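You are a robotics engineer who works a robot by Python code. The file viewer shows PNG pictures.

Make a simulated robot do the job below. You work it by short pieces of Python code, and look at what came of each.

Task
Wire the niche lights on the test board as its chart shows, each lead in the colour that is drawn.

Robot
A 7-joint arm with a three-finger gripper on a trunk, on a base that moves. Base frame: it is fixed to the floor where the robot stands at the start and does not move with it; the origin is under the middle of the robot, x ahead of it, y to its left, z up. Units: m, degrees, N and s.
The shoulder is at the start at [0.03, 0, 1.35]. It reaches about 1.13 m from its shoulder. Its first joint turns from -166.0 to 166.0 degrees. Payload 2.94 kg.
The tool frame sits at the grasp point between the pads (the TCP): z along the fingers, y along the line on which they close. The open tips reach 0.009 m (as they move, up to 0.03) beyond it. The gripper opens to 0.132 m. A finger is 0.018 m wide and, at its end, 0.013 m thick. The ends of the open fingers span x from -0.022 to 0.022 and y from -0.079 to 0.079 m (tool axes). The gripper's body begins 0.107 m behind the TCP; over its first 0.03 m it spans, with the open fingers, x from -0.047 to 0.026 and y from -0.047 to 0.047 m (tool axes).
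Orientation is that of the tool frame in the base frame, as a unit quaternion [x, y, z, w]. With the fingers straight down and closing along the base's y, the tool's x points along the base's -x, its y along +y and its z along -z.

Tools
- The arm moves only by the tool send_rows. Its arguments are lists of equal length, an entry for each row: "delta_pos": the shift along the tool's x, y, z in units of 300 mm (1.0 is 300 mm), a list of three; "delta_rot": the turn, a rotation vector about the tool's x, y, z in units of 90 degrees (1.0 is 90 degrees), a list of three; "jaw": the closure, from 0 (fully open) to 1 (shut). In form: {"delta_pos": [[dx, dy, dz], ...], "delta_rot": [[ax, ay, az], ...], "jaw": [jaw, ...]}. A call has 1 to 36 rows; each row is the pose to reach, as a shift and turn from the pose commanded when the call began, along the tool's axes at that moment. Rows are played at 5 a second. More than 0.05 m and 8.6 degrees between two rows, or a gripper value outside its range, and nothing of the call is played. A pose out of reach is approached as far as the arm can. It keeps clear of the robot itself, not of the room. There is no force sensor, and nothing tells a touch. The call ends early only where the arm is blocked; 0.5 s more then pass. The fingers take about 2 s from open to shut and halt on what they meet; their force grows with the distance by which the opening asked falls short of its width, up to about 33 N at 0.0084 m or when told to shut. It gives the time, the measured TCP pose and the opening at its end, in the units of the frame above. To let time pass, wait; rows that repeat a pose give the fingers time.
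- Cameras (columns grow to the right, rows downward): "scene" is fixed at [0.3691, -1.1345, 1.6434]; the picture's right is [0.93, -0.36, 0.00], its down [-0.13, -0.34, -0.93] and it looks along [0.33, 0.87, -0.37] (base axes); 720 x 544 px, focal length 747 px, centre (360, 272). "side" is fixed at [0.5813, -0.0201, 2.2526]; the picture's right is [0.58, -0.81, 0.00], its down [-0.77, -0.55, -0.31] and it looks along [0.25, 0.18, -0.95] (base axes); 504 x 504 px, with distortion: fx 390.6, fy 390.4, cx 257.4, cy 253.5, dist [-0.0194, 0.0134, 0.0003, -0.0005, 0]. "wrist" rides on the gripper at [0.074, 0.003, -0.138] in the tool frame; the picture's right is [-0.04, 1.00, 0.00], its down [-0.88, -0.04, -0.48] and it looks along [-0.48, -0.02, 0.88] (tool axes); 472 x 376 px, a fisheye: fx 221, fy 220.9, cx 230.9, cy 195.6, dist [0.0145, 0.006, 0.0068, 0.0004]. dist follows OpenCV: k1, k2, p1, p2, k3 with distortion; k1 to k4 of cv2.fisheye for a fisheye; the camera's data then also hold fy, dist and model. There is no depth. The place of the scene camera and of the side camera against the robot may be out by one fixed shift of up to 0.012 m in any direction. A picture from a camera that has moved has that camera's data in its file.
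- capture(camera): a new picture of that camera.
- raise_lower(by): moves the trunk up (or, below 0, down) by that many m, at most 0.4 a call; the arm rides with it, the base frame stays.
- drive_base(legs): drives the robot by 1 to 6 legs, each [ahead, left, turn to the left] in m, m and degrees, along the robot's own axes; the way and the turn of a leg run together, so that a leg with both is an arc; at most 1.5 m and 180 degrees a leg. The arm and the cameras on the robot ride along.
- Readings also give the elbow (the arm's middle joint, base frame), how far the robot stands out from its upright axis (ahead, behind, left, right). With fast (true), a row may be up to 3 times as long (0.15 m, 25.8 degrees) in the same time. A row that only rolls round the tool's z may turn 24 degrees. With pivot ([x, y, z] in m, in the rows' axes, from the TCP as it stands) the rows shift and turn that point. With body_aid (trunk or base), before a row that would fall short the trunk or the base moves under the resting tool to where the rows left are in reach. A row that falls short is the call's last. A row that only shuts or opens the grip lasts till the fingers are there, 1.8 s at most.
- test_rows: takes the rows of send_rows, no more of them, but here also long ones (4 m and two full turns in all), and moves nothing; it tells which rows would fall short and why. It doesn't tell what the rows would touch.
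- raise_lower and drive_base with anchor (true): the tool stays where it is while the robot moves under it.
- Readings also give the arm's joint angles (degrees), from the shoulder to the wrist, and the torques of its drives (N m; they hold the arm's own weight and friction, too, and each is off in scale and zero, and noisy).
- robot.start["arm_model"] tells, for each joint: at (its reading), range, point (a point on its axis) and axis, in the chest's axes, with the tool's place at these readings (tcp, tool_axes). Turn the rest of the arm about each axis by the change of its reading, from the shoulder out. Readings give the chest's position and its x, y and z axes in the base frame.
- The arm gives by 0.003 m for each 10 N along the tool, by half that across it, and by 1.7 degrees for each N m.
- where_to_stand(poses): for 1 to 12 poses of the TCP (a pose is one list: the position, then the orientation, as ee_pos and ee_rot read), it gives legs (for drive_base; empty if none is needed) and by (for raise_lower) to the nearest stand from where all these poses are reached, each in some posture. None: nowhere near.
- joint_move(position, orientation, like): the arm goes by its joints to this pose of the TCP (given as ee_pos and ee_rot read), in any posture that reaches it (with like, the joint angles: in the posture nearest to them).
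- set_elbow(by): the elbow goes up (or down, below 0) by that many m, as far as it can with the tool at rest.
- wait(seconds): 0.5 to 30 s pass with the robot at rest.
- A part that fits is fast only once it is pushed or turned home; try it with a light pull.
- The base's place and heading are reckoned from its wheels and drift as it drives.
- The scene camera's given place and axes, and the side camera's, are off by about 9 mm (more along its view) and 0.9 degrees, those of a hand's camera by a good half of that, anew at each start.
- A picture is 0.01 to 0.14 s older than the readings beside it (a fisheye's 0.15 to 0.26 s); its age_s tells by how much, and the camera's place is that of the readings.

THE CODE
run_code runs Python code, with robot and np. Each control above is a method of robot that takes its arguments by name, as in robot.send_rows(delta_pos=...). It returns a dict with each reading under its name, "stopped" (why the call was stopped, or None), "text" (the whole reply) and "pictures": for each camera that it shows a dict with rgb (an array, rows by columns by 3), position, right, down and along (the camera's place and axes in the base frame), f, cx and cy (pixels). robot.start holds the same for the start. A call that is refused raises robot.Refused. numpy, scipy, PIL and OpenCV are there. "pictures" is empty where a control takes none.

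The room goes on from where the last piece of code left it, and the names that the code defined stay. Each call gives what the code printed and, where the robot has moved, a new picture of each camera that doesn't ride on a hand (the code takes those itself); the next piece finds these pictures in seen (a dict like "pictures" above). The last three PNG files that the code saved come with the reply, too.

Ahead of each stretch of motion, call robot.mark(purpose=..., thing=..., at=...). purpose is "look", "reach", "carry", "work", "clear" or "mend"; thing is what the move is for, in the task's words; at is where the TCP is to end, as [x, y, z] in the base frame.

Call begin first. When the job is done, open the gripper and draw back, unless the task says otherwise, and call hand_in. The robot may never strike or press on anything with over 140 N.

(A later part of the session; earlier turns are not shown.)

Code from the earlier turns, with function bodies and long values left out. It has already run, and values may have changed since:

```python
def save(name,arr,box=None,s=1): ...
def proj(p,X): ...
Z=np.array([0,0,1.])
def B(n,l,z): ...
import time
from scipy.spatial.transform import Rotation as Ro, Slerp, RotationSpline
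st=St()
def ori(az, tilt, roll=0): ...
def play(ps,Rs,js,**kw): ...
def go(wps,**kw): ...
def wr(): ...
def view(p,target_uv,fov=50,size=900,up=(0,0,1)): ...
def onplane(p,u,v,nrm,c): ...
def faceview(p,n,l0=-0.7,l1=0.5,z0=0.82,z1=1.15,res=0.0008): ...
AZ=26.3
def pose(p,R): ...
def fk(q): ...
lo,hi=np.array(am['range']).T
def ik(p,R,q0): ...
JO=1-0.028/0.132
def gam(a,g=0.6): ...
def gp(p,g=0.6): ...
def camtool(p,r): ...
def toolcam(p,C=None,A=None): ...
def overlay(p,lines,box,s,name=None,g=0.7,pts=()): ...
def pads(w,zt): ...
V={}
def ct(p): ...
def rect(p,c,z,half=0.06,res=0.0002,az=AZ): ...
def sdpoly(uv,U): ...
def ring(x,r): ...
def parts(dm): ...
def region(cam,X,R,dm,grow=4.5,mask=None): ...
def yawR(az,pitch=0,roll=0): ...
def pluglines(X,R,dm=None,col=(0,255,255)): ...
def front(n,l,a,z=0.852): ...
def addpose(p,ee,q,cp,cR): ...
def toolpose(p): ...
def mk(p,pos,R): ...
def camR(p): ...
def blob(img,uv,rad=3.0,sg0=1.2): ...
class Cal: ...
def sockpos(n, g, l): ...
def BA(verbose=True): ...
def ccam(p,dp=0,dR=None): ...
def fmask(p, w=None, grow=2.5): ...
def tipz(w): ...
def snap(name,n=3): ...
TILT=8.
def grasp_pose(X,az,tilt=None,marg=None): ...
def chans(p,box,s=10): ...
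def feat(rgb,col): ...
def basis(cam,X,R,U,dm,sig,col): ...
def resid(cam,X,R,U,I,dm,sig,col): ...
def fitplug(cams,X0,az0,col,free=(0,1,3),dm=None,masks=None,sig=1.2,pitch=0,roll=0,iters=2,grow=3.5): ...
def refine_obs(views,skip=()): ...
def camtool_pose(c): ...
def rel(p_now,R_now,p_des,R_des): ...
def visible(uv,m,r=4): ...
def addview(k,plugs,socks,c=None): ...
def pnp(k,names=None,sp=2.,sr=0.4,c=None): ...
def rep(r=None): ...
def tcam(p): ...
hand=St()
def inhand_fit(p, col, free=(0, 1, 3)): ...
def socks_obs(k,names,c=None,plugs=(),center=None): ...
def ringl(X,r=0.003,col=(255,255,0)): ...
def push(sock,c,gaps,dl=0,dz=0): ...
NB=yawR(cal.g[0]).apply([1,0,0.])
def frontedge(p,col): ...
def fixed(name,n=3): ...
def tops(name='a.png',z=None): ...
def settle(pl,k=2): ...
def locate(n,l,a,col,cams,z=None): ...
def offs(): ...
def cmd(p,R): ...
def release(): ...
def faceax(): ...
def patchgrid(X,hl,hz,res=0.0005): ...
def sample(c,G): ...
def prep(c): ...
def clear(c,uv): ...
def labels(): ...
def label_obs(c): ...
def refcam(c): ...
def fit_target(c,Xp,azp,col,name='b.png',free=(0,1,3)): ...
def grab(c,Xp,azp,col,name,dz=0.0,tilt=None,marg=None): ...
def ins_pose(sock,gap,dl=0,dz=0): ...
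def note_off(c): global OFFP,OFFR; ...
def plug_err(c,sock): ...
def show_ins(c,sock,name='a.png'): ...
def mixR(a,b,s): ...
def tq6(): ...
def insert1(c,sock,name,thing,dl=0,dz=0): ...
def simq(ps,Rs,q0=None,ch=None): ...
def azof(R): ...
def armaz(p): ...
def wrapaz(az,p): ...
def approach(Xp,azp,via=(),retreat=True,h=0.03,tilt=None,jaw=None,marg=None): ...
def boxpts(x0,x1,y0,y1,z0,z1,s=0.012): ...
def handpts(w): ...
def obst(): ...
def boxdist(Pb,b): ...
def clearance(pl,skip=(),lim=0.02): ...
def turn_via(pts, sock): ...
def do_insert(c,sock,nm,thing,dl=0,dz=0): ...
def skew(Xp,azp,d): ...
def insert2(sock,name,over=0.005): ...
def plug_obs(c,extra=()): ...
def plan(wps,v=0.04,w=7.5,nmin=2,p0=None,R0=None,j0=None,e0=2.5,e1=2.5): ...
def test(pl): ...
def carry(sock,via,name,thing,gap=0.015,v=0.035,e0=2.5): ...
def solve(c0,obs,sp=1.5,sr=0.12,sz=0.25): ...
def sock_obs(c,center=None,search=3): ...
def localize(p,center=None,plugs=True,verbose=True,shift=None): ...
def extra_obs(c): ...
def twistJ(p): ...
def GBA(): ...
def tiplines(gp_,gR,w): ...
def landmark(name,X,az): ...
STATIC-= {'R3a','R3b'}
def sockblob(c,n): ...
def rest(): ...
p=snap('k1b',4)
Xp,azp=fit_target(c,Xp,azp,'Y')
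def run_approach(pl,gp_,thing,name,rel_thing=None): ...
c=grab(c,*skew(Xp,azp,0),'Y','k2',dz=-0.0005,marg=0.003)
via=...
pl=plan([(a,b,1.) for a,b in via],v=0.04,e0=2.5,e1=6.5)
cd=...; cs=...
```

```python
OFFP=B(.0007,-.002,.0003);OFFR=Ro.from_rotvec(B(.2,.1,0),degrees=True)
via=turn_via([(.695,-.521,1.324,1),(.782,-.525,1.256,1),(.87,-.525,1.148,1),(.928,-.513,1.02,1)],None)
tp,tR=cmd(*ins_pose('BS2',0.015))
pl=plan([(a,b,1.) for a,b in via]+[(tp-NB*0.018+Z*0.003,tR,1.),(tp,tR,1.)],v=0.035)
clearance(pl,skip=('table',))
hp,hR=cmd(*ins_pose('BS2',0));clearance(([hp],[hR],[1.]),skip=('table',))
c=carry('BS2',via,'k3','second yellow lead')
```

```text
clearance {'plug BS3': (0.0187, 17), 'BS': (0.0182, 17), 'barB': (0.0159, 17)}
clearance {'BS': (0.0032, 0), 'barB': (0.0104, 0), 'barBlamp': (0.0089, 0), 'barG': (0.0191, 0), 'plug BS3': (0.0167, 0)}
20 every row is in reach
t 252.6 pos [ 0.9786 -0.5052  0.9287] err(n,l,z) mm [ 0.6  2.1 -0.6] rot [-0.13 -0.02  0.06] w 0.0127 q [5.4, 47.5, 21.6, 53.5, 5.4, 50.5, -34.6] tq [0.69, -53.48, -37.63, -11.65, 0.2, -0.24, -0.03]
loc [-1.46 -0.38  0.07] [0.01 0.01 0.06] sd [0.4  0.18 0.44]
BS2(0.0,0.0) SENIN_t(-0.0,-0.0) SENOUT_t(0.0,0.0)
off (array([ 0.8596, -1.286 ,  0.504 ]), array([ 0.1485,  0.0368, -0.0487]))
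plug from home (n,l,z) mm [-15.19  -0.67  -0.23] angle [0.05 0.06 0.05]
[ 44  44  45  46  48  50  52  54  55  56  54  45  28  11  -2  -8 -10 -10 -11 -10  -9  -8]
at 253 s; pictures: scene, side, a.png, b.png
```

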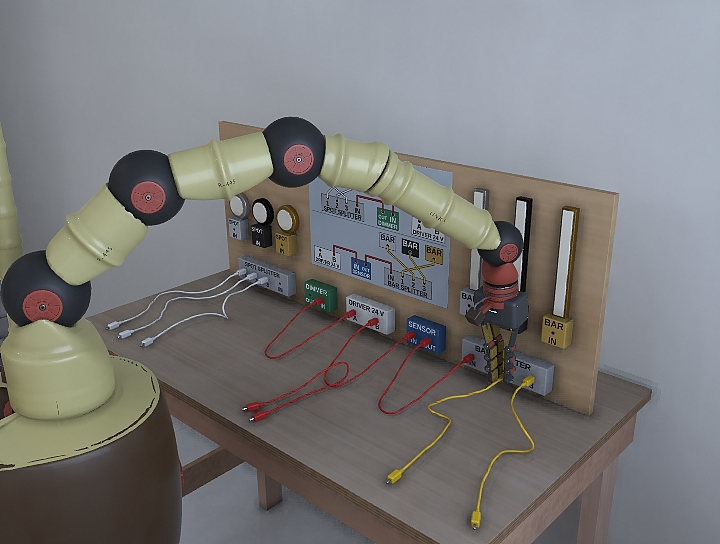

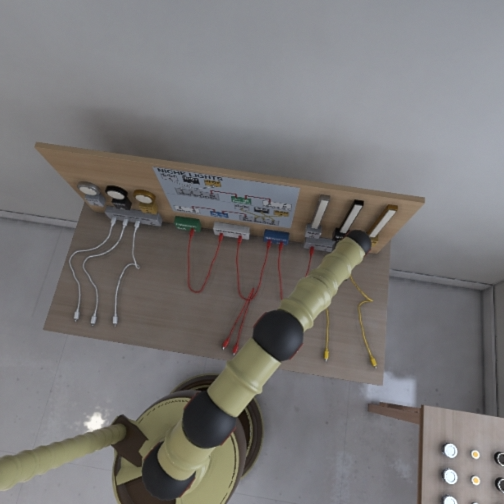

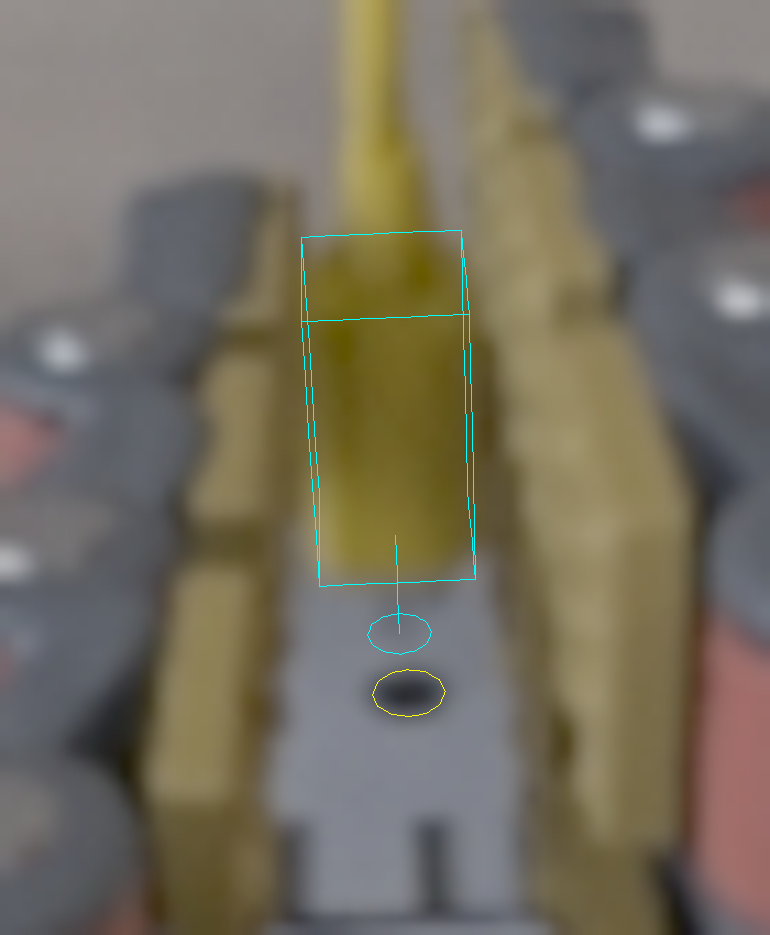

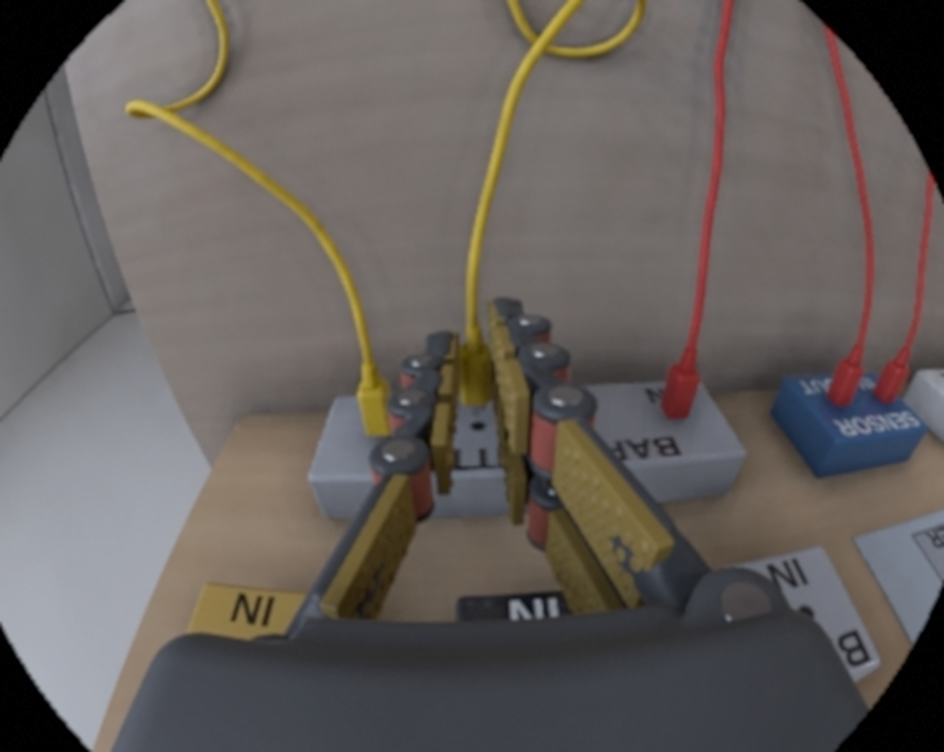

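```python
c=do_insert(c,'BS2','k4','second yellow lead',dl=0.0002,dz=0.0)
cs,cd=tops('b.png')
```

```text
socket seen off by l,z 0.01 0.0
plug from home (n,l,z) mm [-15.19  -0.67  -0.23] angle [0.05 0.06 0.05]
t 253.9 pos [ 0.9872 -0.5042  0.9294] err(n,l,z) mm [-0.9  2.2 -0.1] rot [-0.1   0.4  -0.01] w 0.0127 q [4.9, 49.2, 20.6, 51.7, 5.1, 51.9, -33.9] tq [-0.24, -54.41, -41.09, -14.5, 0.74, -1.41, 0.0]
dtq [-0.9 -0.9 -3.5 -2.8  0.5 -1.2  0. ]
loc [-1.48 -0.95 -0.59] [0.06 0.02 0.05] sd [0.27 0.16 0.18]
plug from home (n,l,z) mm [-6.95  0.11 -0.37] angle [ 0.09  0.31 -0.02]
[ 40  40  41  42  43  44  45  47  48  48  46  40  25  10  -2  -6  -7  -8  -8  -9  -9 -10]
t 254.8 pos [ 0.9931 -0.5043  0.9311] err(n,l,z) mm [-5.   2.1  1.6] rot [0.22 0.8  0.13] w 0.0127 q [4.6, 51.2, 19.3, 49.6, 4.8, 53.7, -33.4] tq [-2.29, -56.38, -43.1, -16.72, 1.61, -3.84, 0.02]
dtq push [-3.  -2.9 -5.5 -5.1  1.4 -3.6  0. ]
t 255.5 pos [ 0.9928 -0.5042  0.9307] err(n,l,z) mm [2.7 2.2 1.2] rot [-0.09 -0.07 -0.01] w 0.0127 q [4.8, 49.6, 20.3, 51.2, 5.2, 51.8, -33.9] tq [1.74, -54.1, -37.2, -11.36, -0.14, 0.55, 0.04]
dtq pull [ 1.  -0.6  0.4  0.3 -0.3  0.8  0.1]
loc [-0.53 -0.4  -1.01] [0.09 0.1  0.16] sd [0.19 0.14 0.13]
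plug from home (n,l,z) mm [ 0.32  0.06 -0.4 ] angle [0.1  0.04 0.11]
[41 42 43 44 46 47 50 52 53 53 50 41 25  8 -3 -6 -7 -6 -5 -5 -4 -3]
SEATED BS2
at 256 s; pictures: scene, side, a.png, b.png
```

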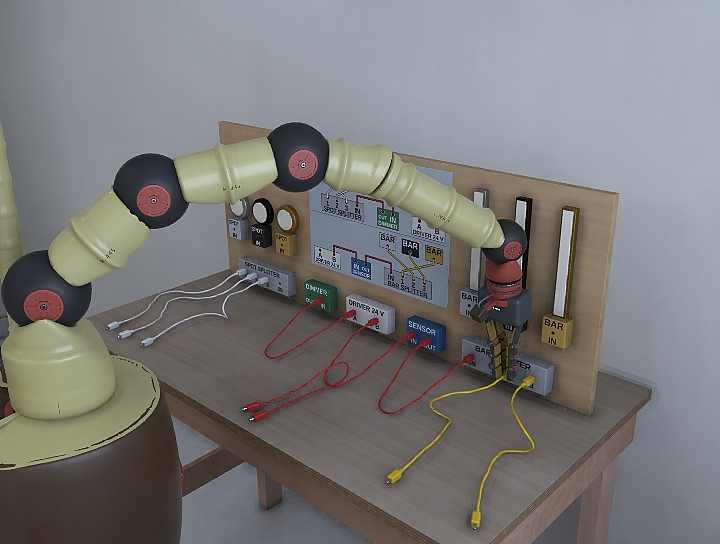

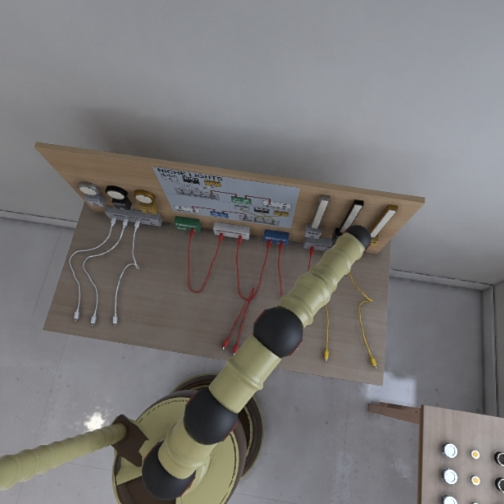

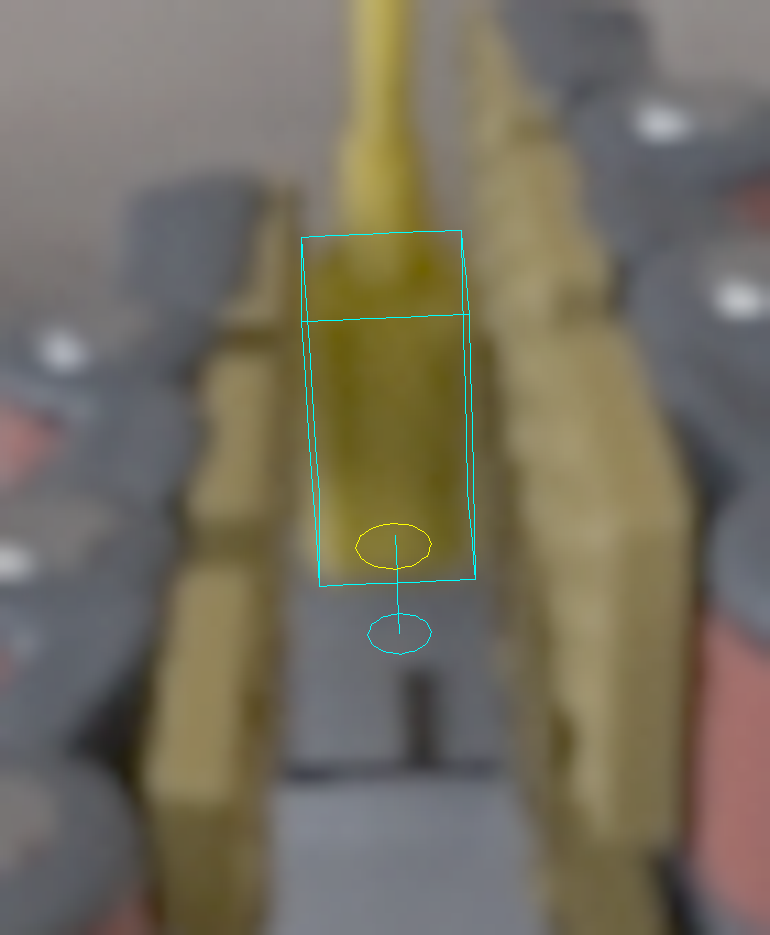

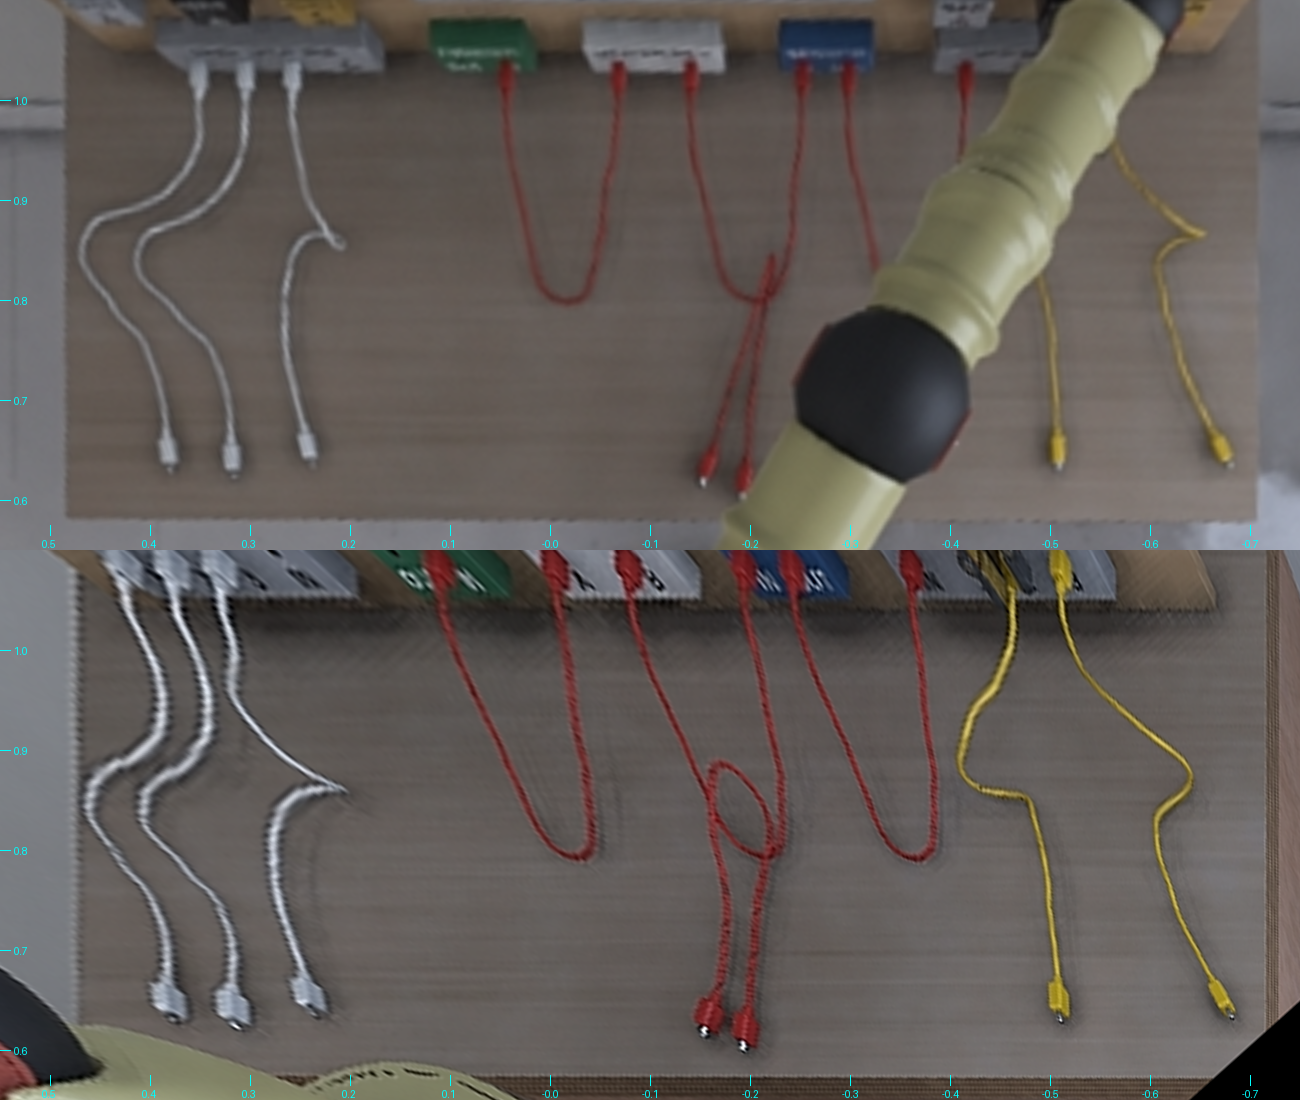

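```python
Xa,aza=locate(.635,-.157,165,'R',[cs,cd])
Xb,azb=locate(.622,-.195,175,'R',[cs])
u,v=proj(cs,Xa).astype(int);overlay(cs,pluglines(Xa,yawR(aza))+pluglines(Xb,yawR(azb)),(u-15,v-20,u+45,v+25),14,'a.png')
print('b in a frame',yawR(aza).inv().apply(Xb-Xa)*1000)
OFFP=B(0,-.001,0.0);OFFR=Ro.from_rotvec(B(.1,0,0),degrees=True)
print(lo,hi)
for nm,X,az in(('a',Xa,aza),('b',Xb,azb)):
  for sgn in(1,-1):
    gp_,gR=grasp_pose(X,az);a0=azof(st.R);a1=az%360 if sgn>0 else az%360-360
    pts=[(st.p+B(-.008,0,.028),st.R,JO)]+[(st.p+(gp_-st.p)*s+Z*0.06,ori(a0+(a1-a0)*s,TILT),JO) for s in(.25,.5,.75)]+[(gp_+Z*.03,gR,JO),(gp_,gR,JO)]
    pl=plan(pts);print(nm,sgn,end=' ');test(pl);print(np.round(simq(pl[0][::3]+[gp_],pl[1][::3]+[gR])[-1],1))
```

```text
plug [ 0.635  -0.1582  0.8535] 159.7 5.46
plug [ 0.621  -0.195   0.8535] 171.1 5.53
b in a frame [ 0.1328 41.7055  0.    ]
[-164.  -84.  -26.    2. -164. -115. -172.] [164. 118.  95. 147. 164. 115. 172.]
a 1 23 every row is in reach
[ -15.9  -16.3   77.9   88.1    2.4   38.3 -172.     0. ]
a -1 29 would fall short: row 25, 26 (row 25: joint 7 at its end (1 is at the shoulder); short by 0.001 m and 15.0 degrees; another posture of the arm reaches the last pose; with body_aid the robot looks for a place from which the rows are in reach)
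[-13.6  39.6 -10.6 142.4  15.4  16.1 172.   18.1]
b 1 25 would fall short: row 23, 24, 25 (row 23: joint 4, 7 at its end (1 is at the shoulder); short by 0.016 m and 9.0 degrees; the last pose is in reach with the trunk moved by 0.15 m; with body_aid the robot looks for a place from which the rows are in reach)
[ -13.9   39.3  -10.6  142.8  -11.2   16.2 -172.    15.3]
b -1 27 would fall short: row 25, 26, 27 (row 25: joint 7 at its end (1 is at the shoulder); short by 0.001 m and 17.0 degrees; the last pose is in reach with the trunk moved by 0.15 m; with body_aid the robot looks for a place from which the rows are in reach)
[-10.9  39.2 -10.6 142.2   1.3  17.2 172.    6.6]
at 256 s; pictures: scene, side, a.png
```

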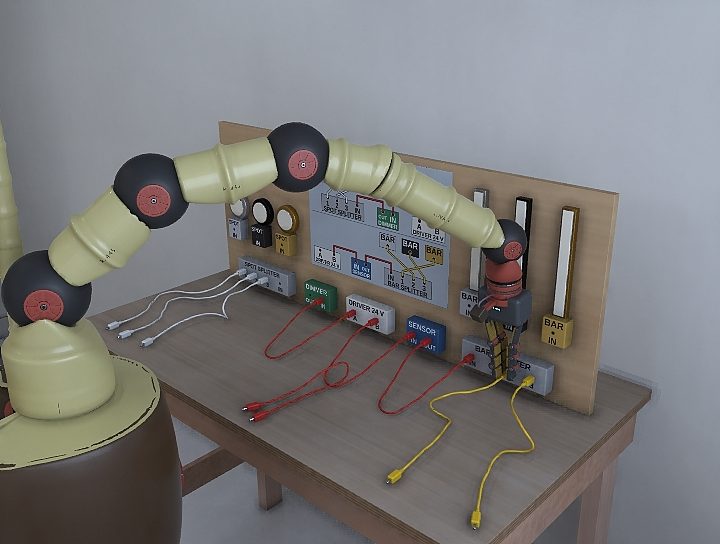

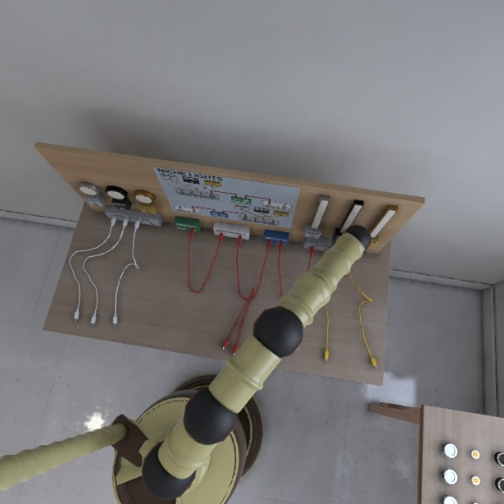

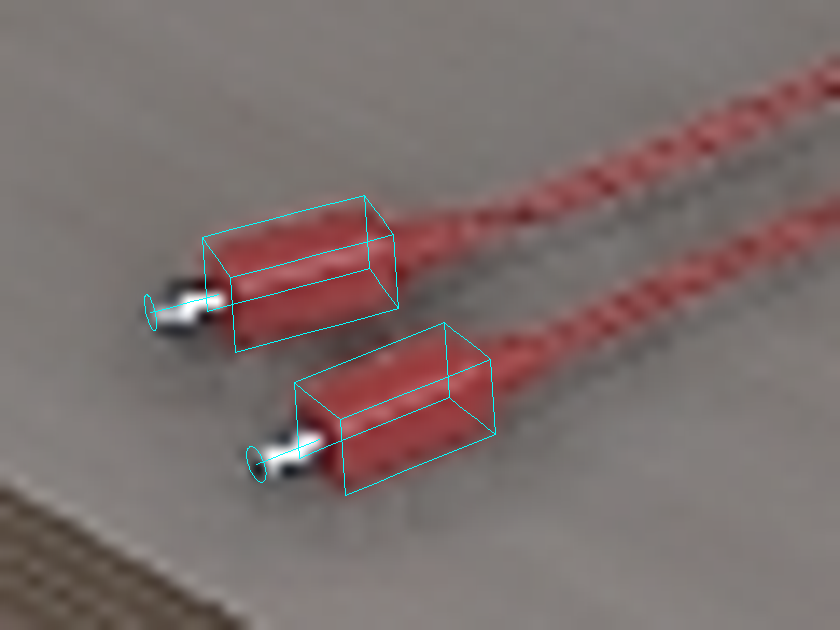

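```python
Xp,azp=Xa,aza
landmark('R3b',Xb,azb);landmark('Y2f',*locate(.652,-.508,-177,'Y',[cs,cd]))
for nm,n_,l_,a_ in(('W3f',.655,.242,-170),('W1f',.645,.318,180),('W2f',.65,.382,180)): landmark(nm,*locate(n_,l_,a_,'W',[cs,cd]))
Xs,azs=skew(Xp,azp,-3.5)
print(wrapaz(azs,Xs)-AZ)
pl,gp_,ok=approach(Xs,azs,via=[B(.92,-.44,.995),B(.80,-.30,.99),B(.70,-.20,.955)])
clearance(pl,skip=('table','plug BS2'))
print(np.round(simq(pl[0],pl[1])[::2],0))
```

```text
plug [ 0.6506 -0.5083  0.8535] -177.5 6.46
plug [0.6556 0.2419 0.8535] -165.3 13.68
plug [0.6435 0.3177 0.8535] 184.6 16.64
plug [0.65   0.3815 0.8535] 187.5 13.23
156.15155734897127
23 every row is in reach
q end [[ -15.1    1.3   47.1  108.3    3.7   31.4 -170.6    0. ]
 [ -15.5    3.9   49.4  107.1    4.1   27.6 -170.7    0. ]]
clearance {'BS': (0.0074, 0), 'barB': (0.0156, 0), 'barBlamp': (0.0135, 0), 'plug BS3': (0.0117, 0)}
[[   5.   50.   20.   51.    5.   53.  -34.    0.]
 [   6.   44.   21.   56.    7.   54.  -45.    0.]
 [   5.   35.   25.   64.    9.   52.  -62.    0.]
 [   4.   29.   28.   70.   10.   51.  -79.    0.]
 [   3.   24.   31.   76.   11.   50.  -95.    0.]
 [   1.   19.   33.   82.   11.   49. -110.    0.]
 [  -1.   14.   35.   87.   10.   48. -125.    0.]
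 [  -4.   10.   37.   92.    8.   46. -138.    0.]
 [  -7.    7.   40.   97.    7.   44. -151.    0.]
 [ -11.    3.   42.  102.    5.   40. -162.    0.]
 [ -15.    1.   47.  107.    4.   33. -170.    0.]
 [ -15.    1.   48.  108.    4.   31. -171.    0.]]
at 256 s; pictures: scene, side
```

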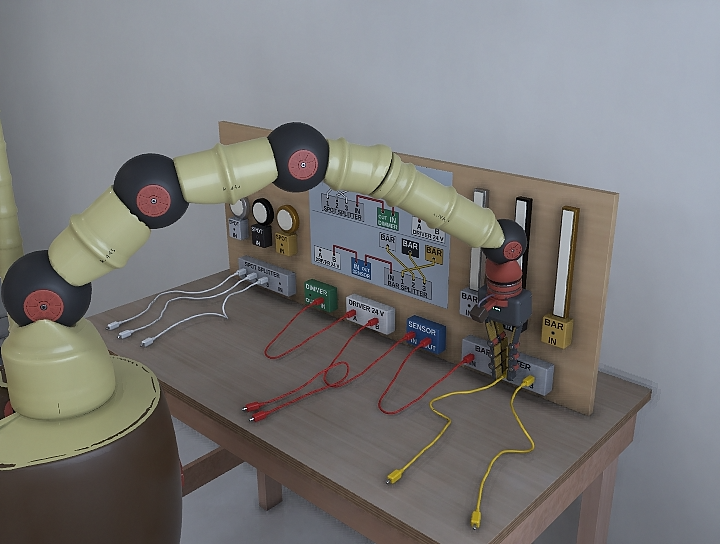

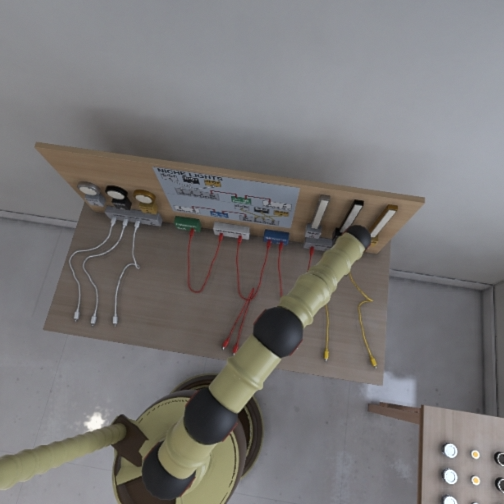

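```python
c=run_approach(pl,gp_,'fourth red lead','m1',rel_thing='second yellow lead')
Xp,azp=fit_target(c,Xp,azp,'R');print(azp-AZ,azof(camtool_pose(c)[1])-AZ)
```

```text
t 262.0 pos [ 0.6531 -0.1675  0.9114] err(n,l,z) mm [-0.6 -0.2  0.9] rot [ 0.18 -0.1   0.17] w 0.0274 q [-15.0, 0.3, 47.6, 108.1, 3.7, 31.6, -170.9] tq [0.87, -24.18, -26.96, -6.25, 0.09, 0.56, -0.02]
loc [ 1.07 -1.05 -0.89] [-0.08 -0.04 -0.13] sd [1.51 1.6  0.83]
W3f(-0.1,0.2)
off (array([0.5007, 0.7164, 0.6248]), array([-0.0869,  0.1129, -0.037 ]))
target moved [-0.4 -0.5  0. ] 1.0 fit 4.99 [0. 0.]
160.6177927984228 -203.78098303389166
at 262 s; pictures: scene, side, a.png, b.png
```

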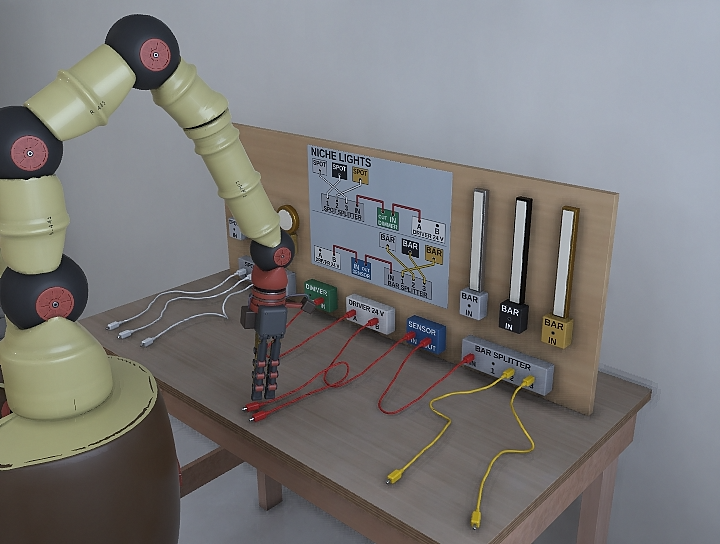

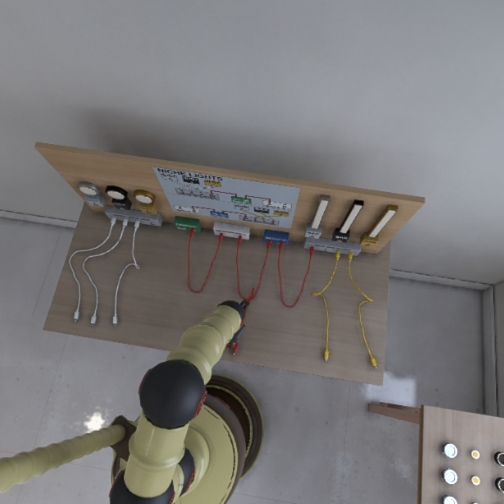

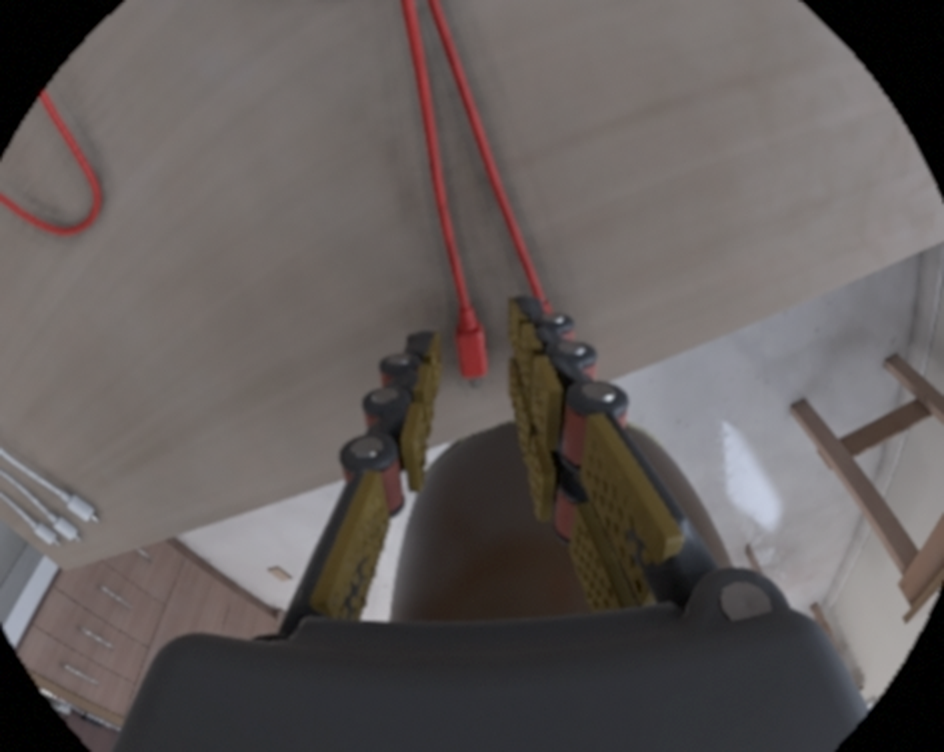

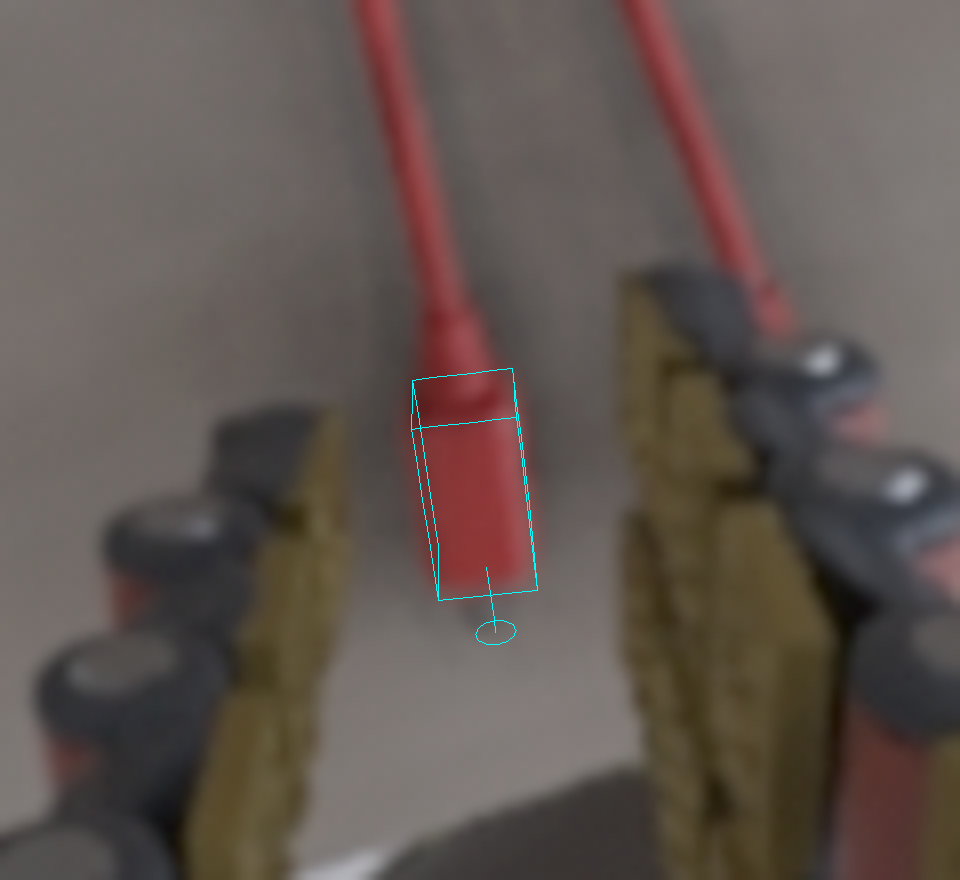

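```python
c=grab(c,*skew(Xp,azp,-4.2),'R','m2',dz=-0.0007,marg=0.0032)
```

```text
t 264.0 pos [ 0.6507 -0.1645  0.8815] err(n,l,z) mm [-0.1 -0.2  0.8] rot [-0.3  -0.28 -0.13] w 0.0124 q [-15.9, 3.2, 49.7, 106.8, 3.0, 27.8, -169.5] tq [0.7, -25.15, -25.43, -5.43, 0.2, 0.32, -0.08]
loc [ 1.38 -0.93 -0.99] [-0.08 -0.04 -0.16] sd [1.52 1.63 0.81]
W3f(-0.1,0.2)
at grasp [ 1.24  0.12 -0.44]
in hand [-26.2123   0.5964  29.9255] yaw [179.6484  -7.7197 179.6735]
[55 55 55 54 54 55 55 56 56 57 58 59 59 56 48 34 19  8  4  3  3  4]
at 264 s; pictures: scene, side, a.png
```

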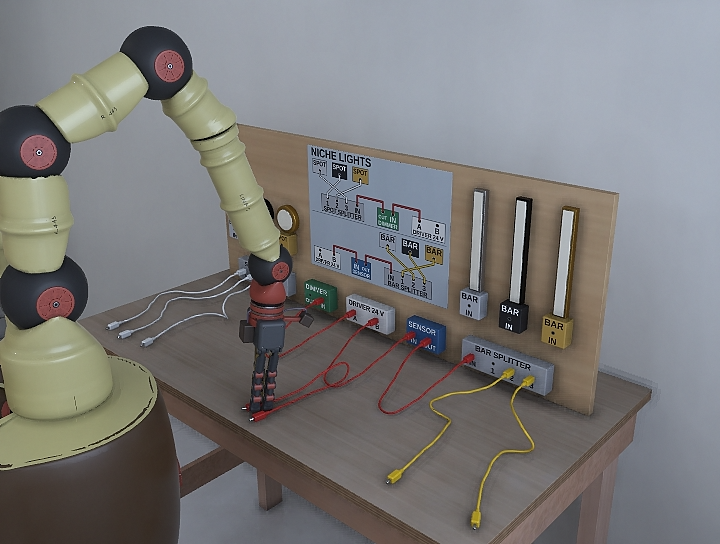

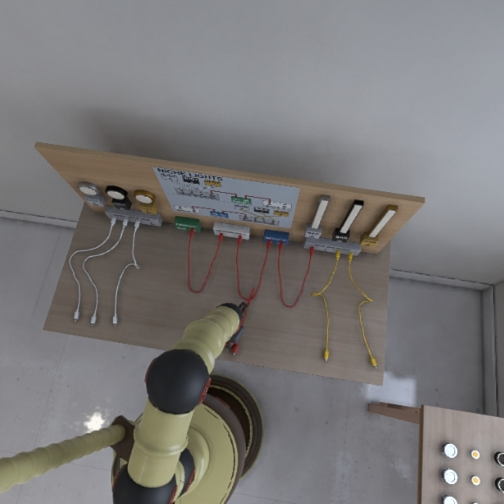

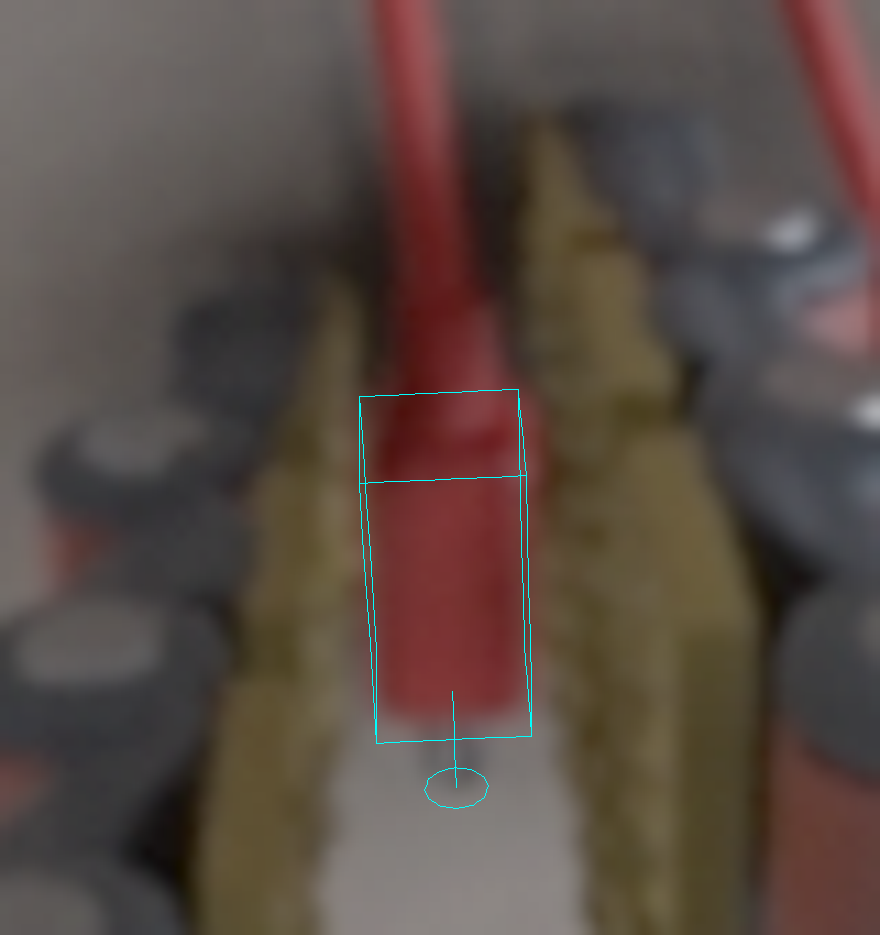

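```python
hand.X[0]=-0.0255;hand.X[2]=0.0304;STATIC.discard('R3b')
cs=fixed('scene',6);save('a.png',gam(cs['rgb'],0.8),(300,345,380,405),12)
save('b.png',gam(V['i3']['rgb'],0.8),None,1)
```

```text
at 264 s; pictures: a.png, b.png
```

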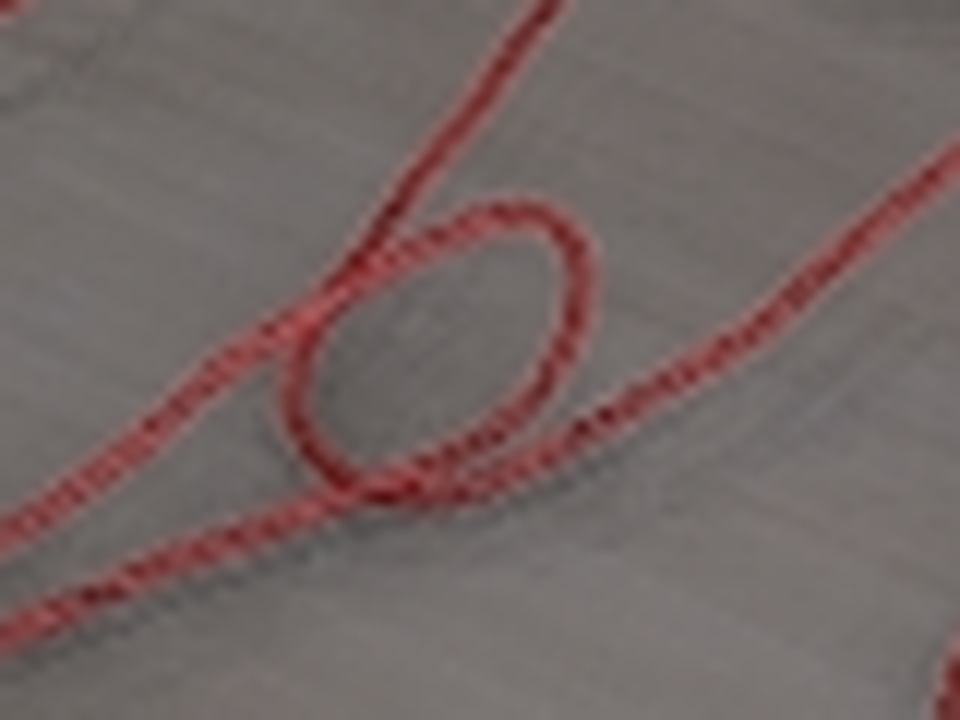

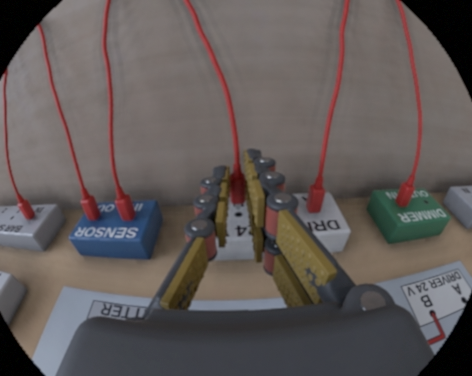

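```python
via=turn_via([(.658,-.166,.93,0.06),(.685,-.172,1.1,.33),(.70,-.175,1.29,.65),(.70,-.13,1.38,.8),(.70,0.0,1.385,.95),(.705,.14,1.37,1)],None)
pl=plan([(a,b,1.) for a,b in via],v=0.04,e0=2.5,e1=6.5)
if test(pl):
    robot.mark(purpose='carry',thing='fourth red lead',at=ins_pose('DIMOUT',0)[0].tolist())
    play(*pl);rep();time.sleep(3.2)
    cs,cd=tops('b.png');save('a.png',gam(cs['rgb'],0.8),(60,100,360,420),3)
    p=snap('m3',3);overlay(tcam(p),pluglines(hand.X,hand.R),(197,140,277,225),11,'c.png',g=0.6);print(frontedge(p,'R'))
```

```text
27 every row is in reach
t 269.9 pos [0.7045 0.1422 1.3704] err(n,l,z) mm [-1.   1.4 -0.2] rot [0.16 0.1  0.09] w 0.0124 q [-59.5, -8.7, 15.0, 89.0, -4.4, 77.9, 34.0] tq [0.69, -20.05, -26.4, -13.83, -0.04, -0.3, -0.05]
[40 41 42 43 44 45 45 46 47 47 49 50 49 46 38 26 14  7  4  5  8 11]
at 273 s; pictures: scene, side, b.png, a.png, c.png
```

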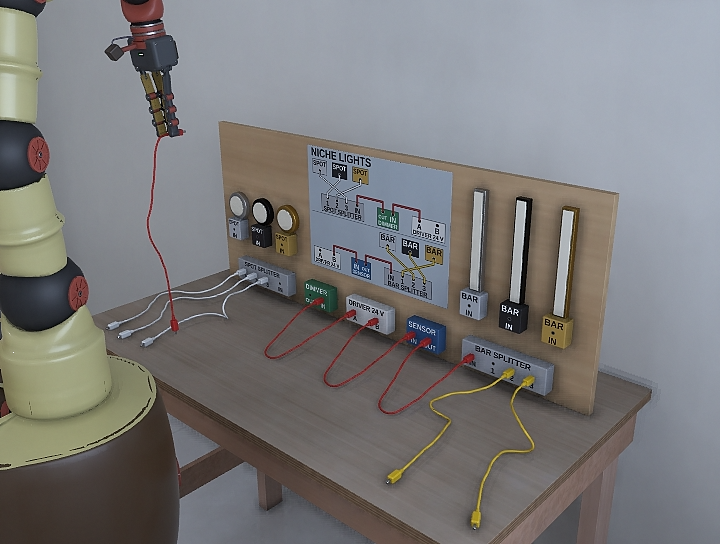

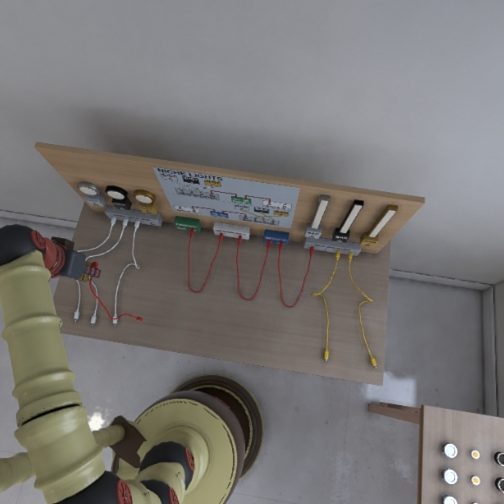

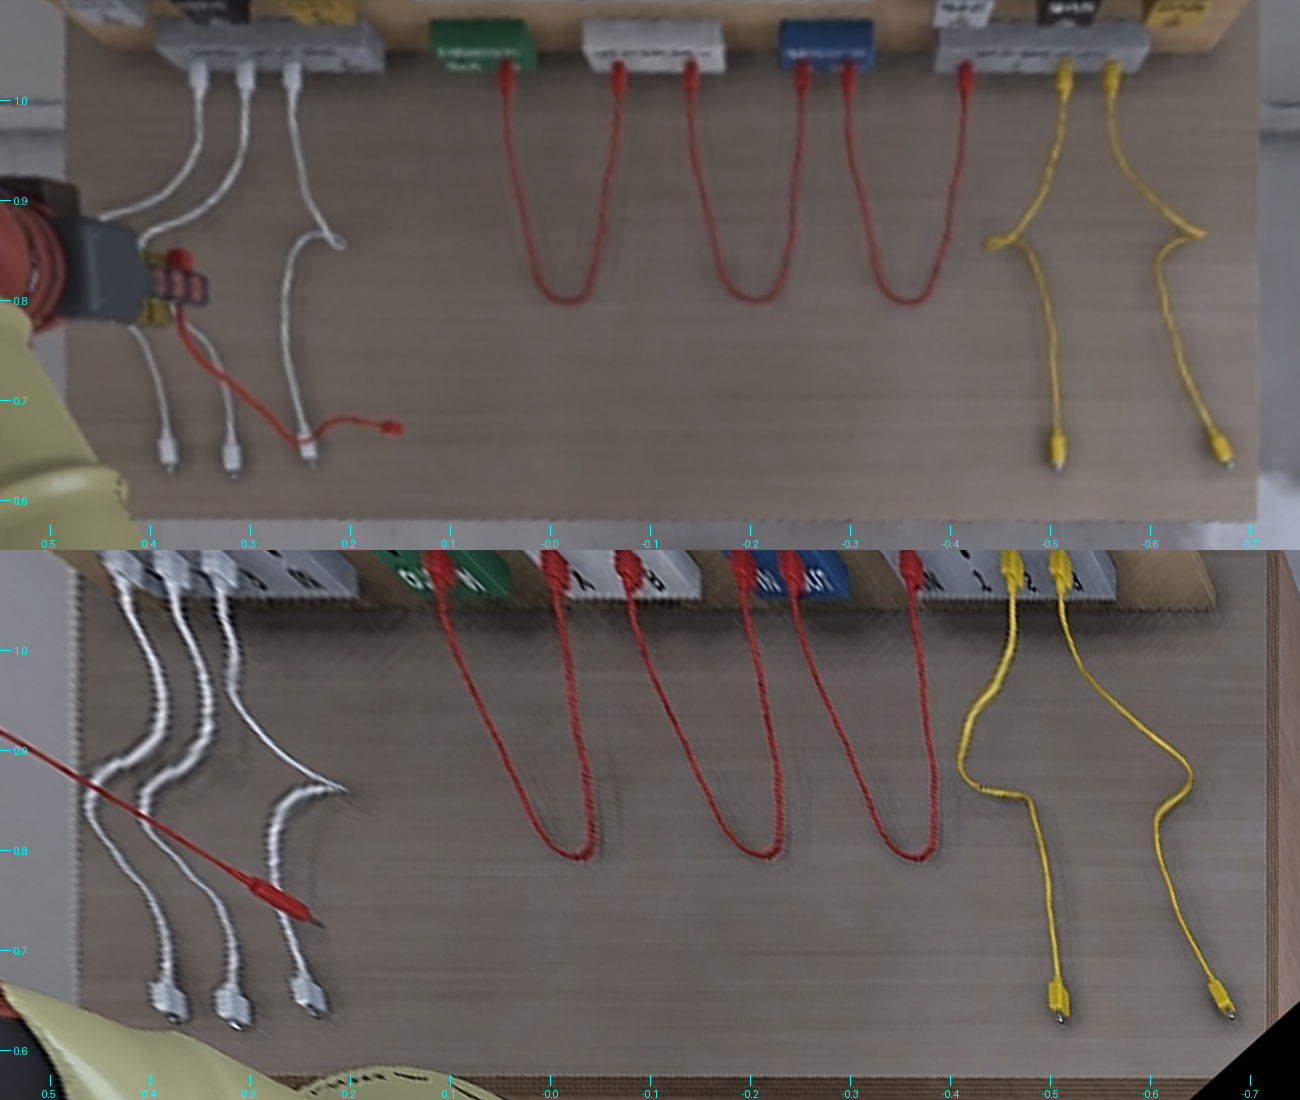

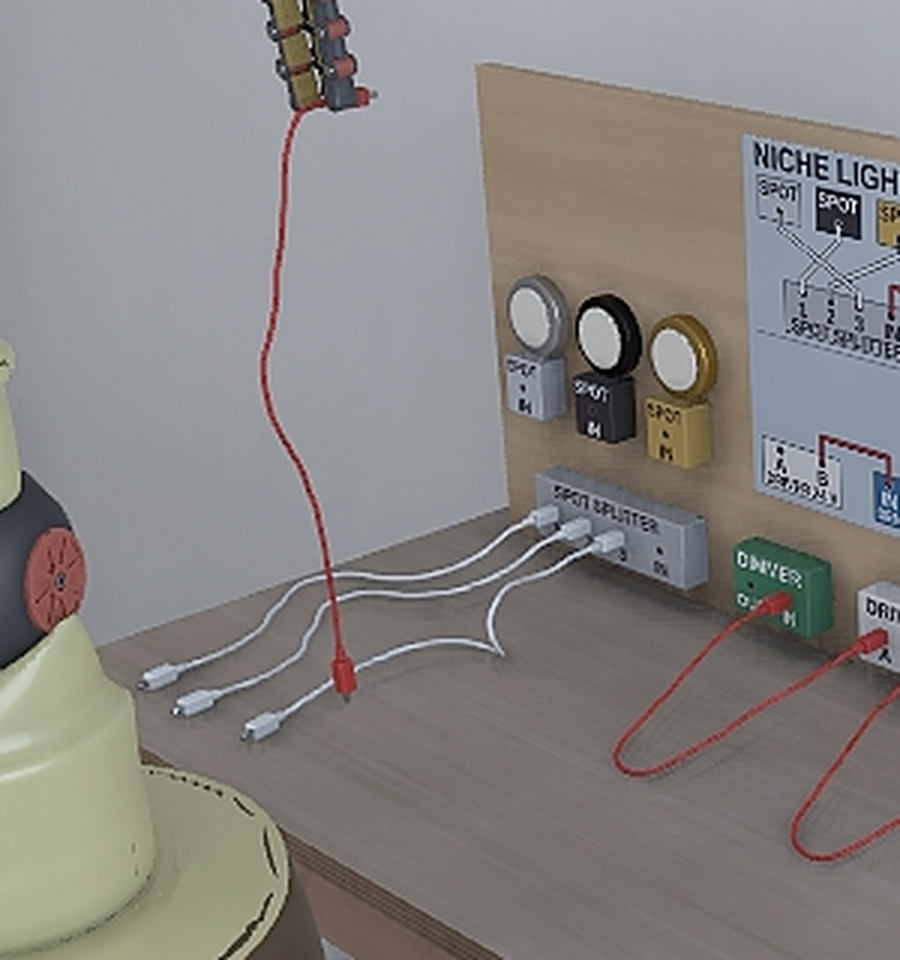

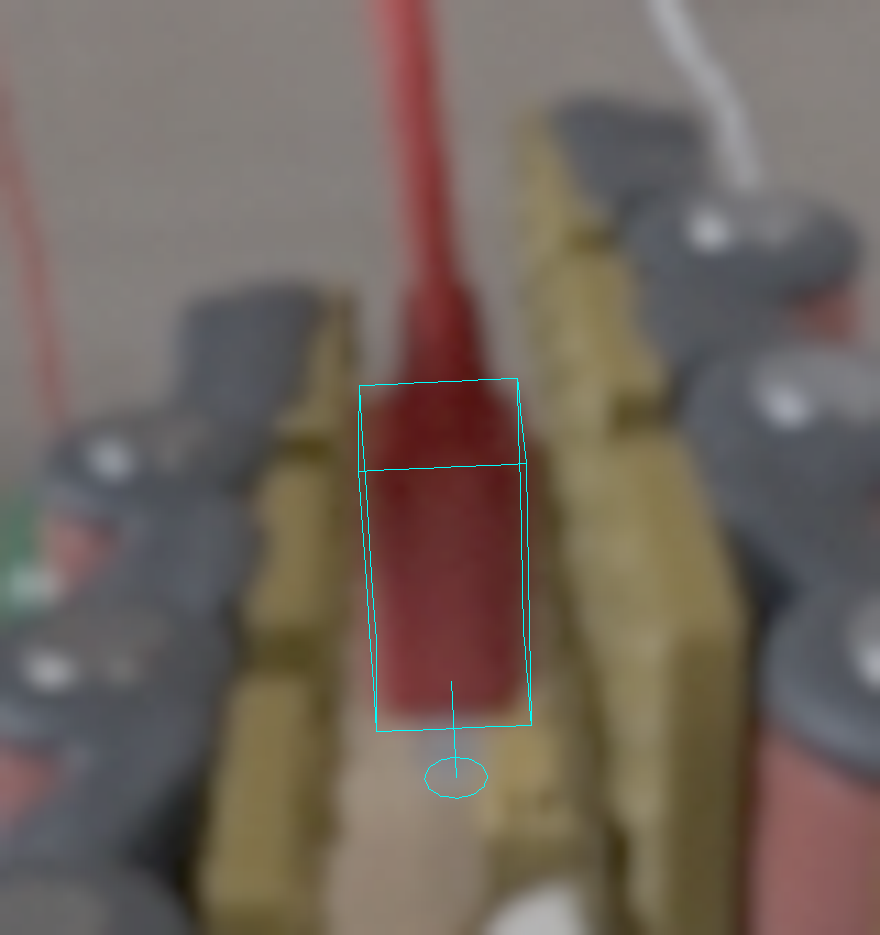

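```python
OFFP=B(0,-.0008,.0011);OFFR=Ro.from_rotvec(B(.3,.25,-.1),degrees=True)
via=turn_via([(.712,.135,1.322,1),(.795,.10,1.255,1),(.875,.07,1.148,1),(.93,.07,1.02,1)],None)
tp,tR=cmd(*ins_pose('DIMOUT',0.015))
pl=plan([(a,b,1.) for a,b in via]+[(tp-NB*0.018+Z*0.003,tR,1.),(tp,tR,1.)],v=0.035)
clearance(pl,skip=('table',))
c=carry('DIMOUT',via,'m4','fourth red lead')
```

```text
clearance {'plug DIMIN': (0.0174, 17), 'DIM': (0.0193, 17)}
20 every row is in reach
t 277.2 pos [0.9744 0.0791 0.9288] err(n,l,z) mm [-1.8  2.8 -0.6] rot [-0.09 -0.23  0.17] w 0.0124 q [-42.0, 33.0, 29.1, 71.1, -2.9, 39.0, 18.0] tq [0.45, -46.12, -35.44, -10.79, -0.1, -0.37, 0.06]
loc [ 1.79 -0.12 -0.82] [-0.04 -0.02 -0.06] sd [0.12 0.2  0.17]
SSIN(0.3,0.1) DIMOUT(-0.1,-0.2) SS3_t(-0.1,-0.1) SSIN_t(-0.0,0.1) SSIN_b(-0.2,0.2) A_t(0.1,0.0) B_t(-0.1,0.1) drv_t(0.1,0.0)
off (array([-0.6688, -2.8356,  1.4655]), array([ 0.172 ,  0.2124, -0.0686]))
plug from home (n,l,z) mm [-14.36   2.08  -0.39] angle [ 0.13  0.04 -0.03]
[ 40  41  41  43  43  44  45  47  49  50  52  52  52  48  38  22   5  -7 -13 -16 -18 -18]
at 277 s; pictures: scene, side, a.png, b.png
```

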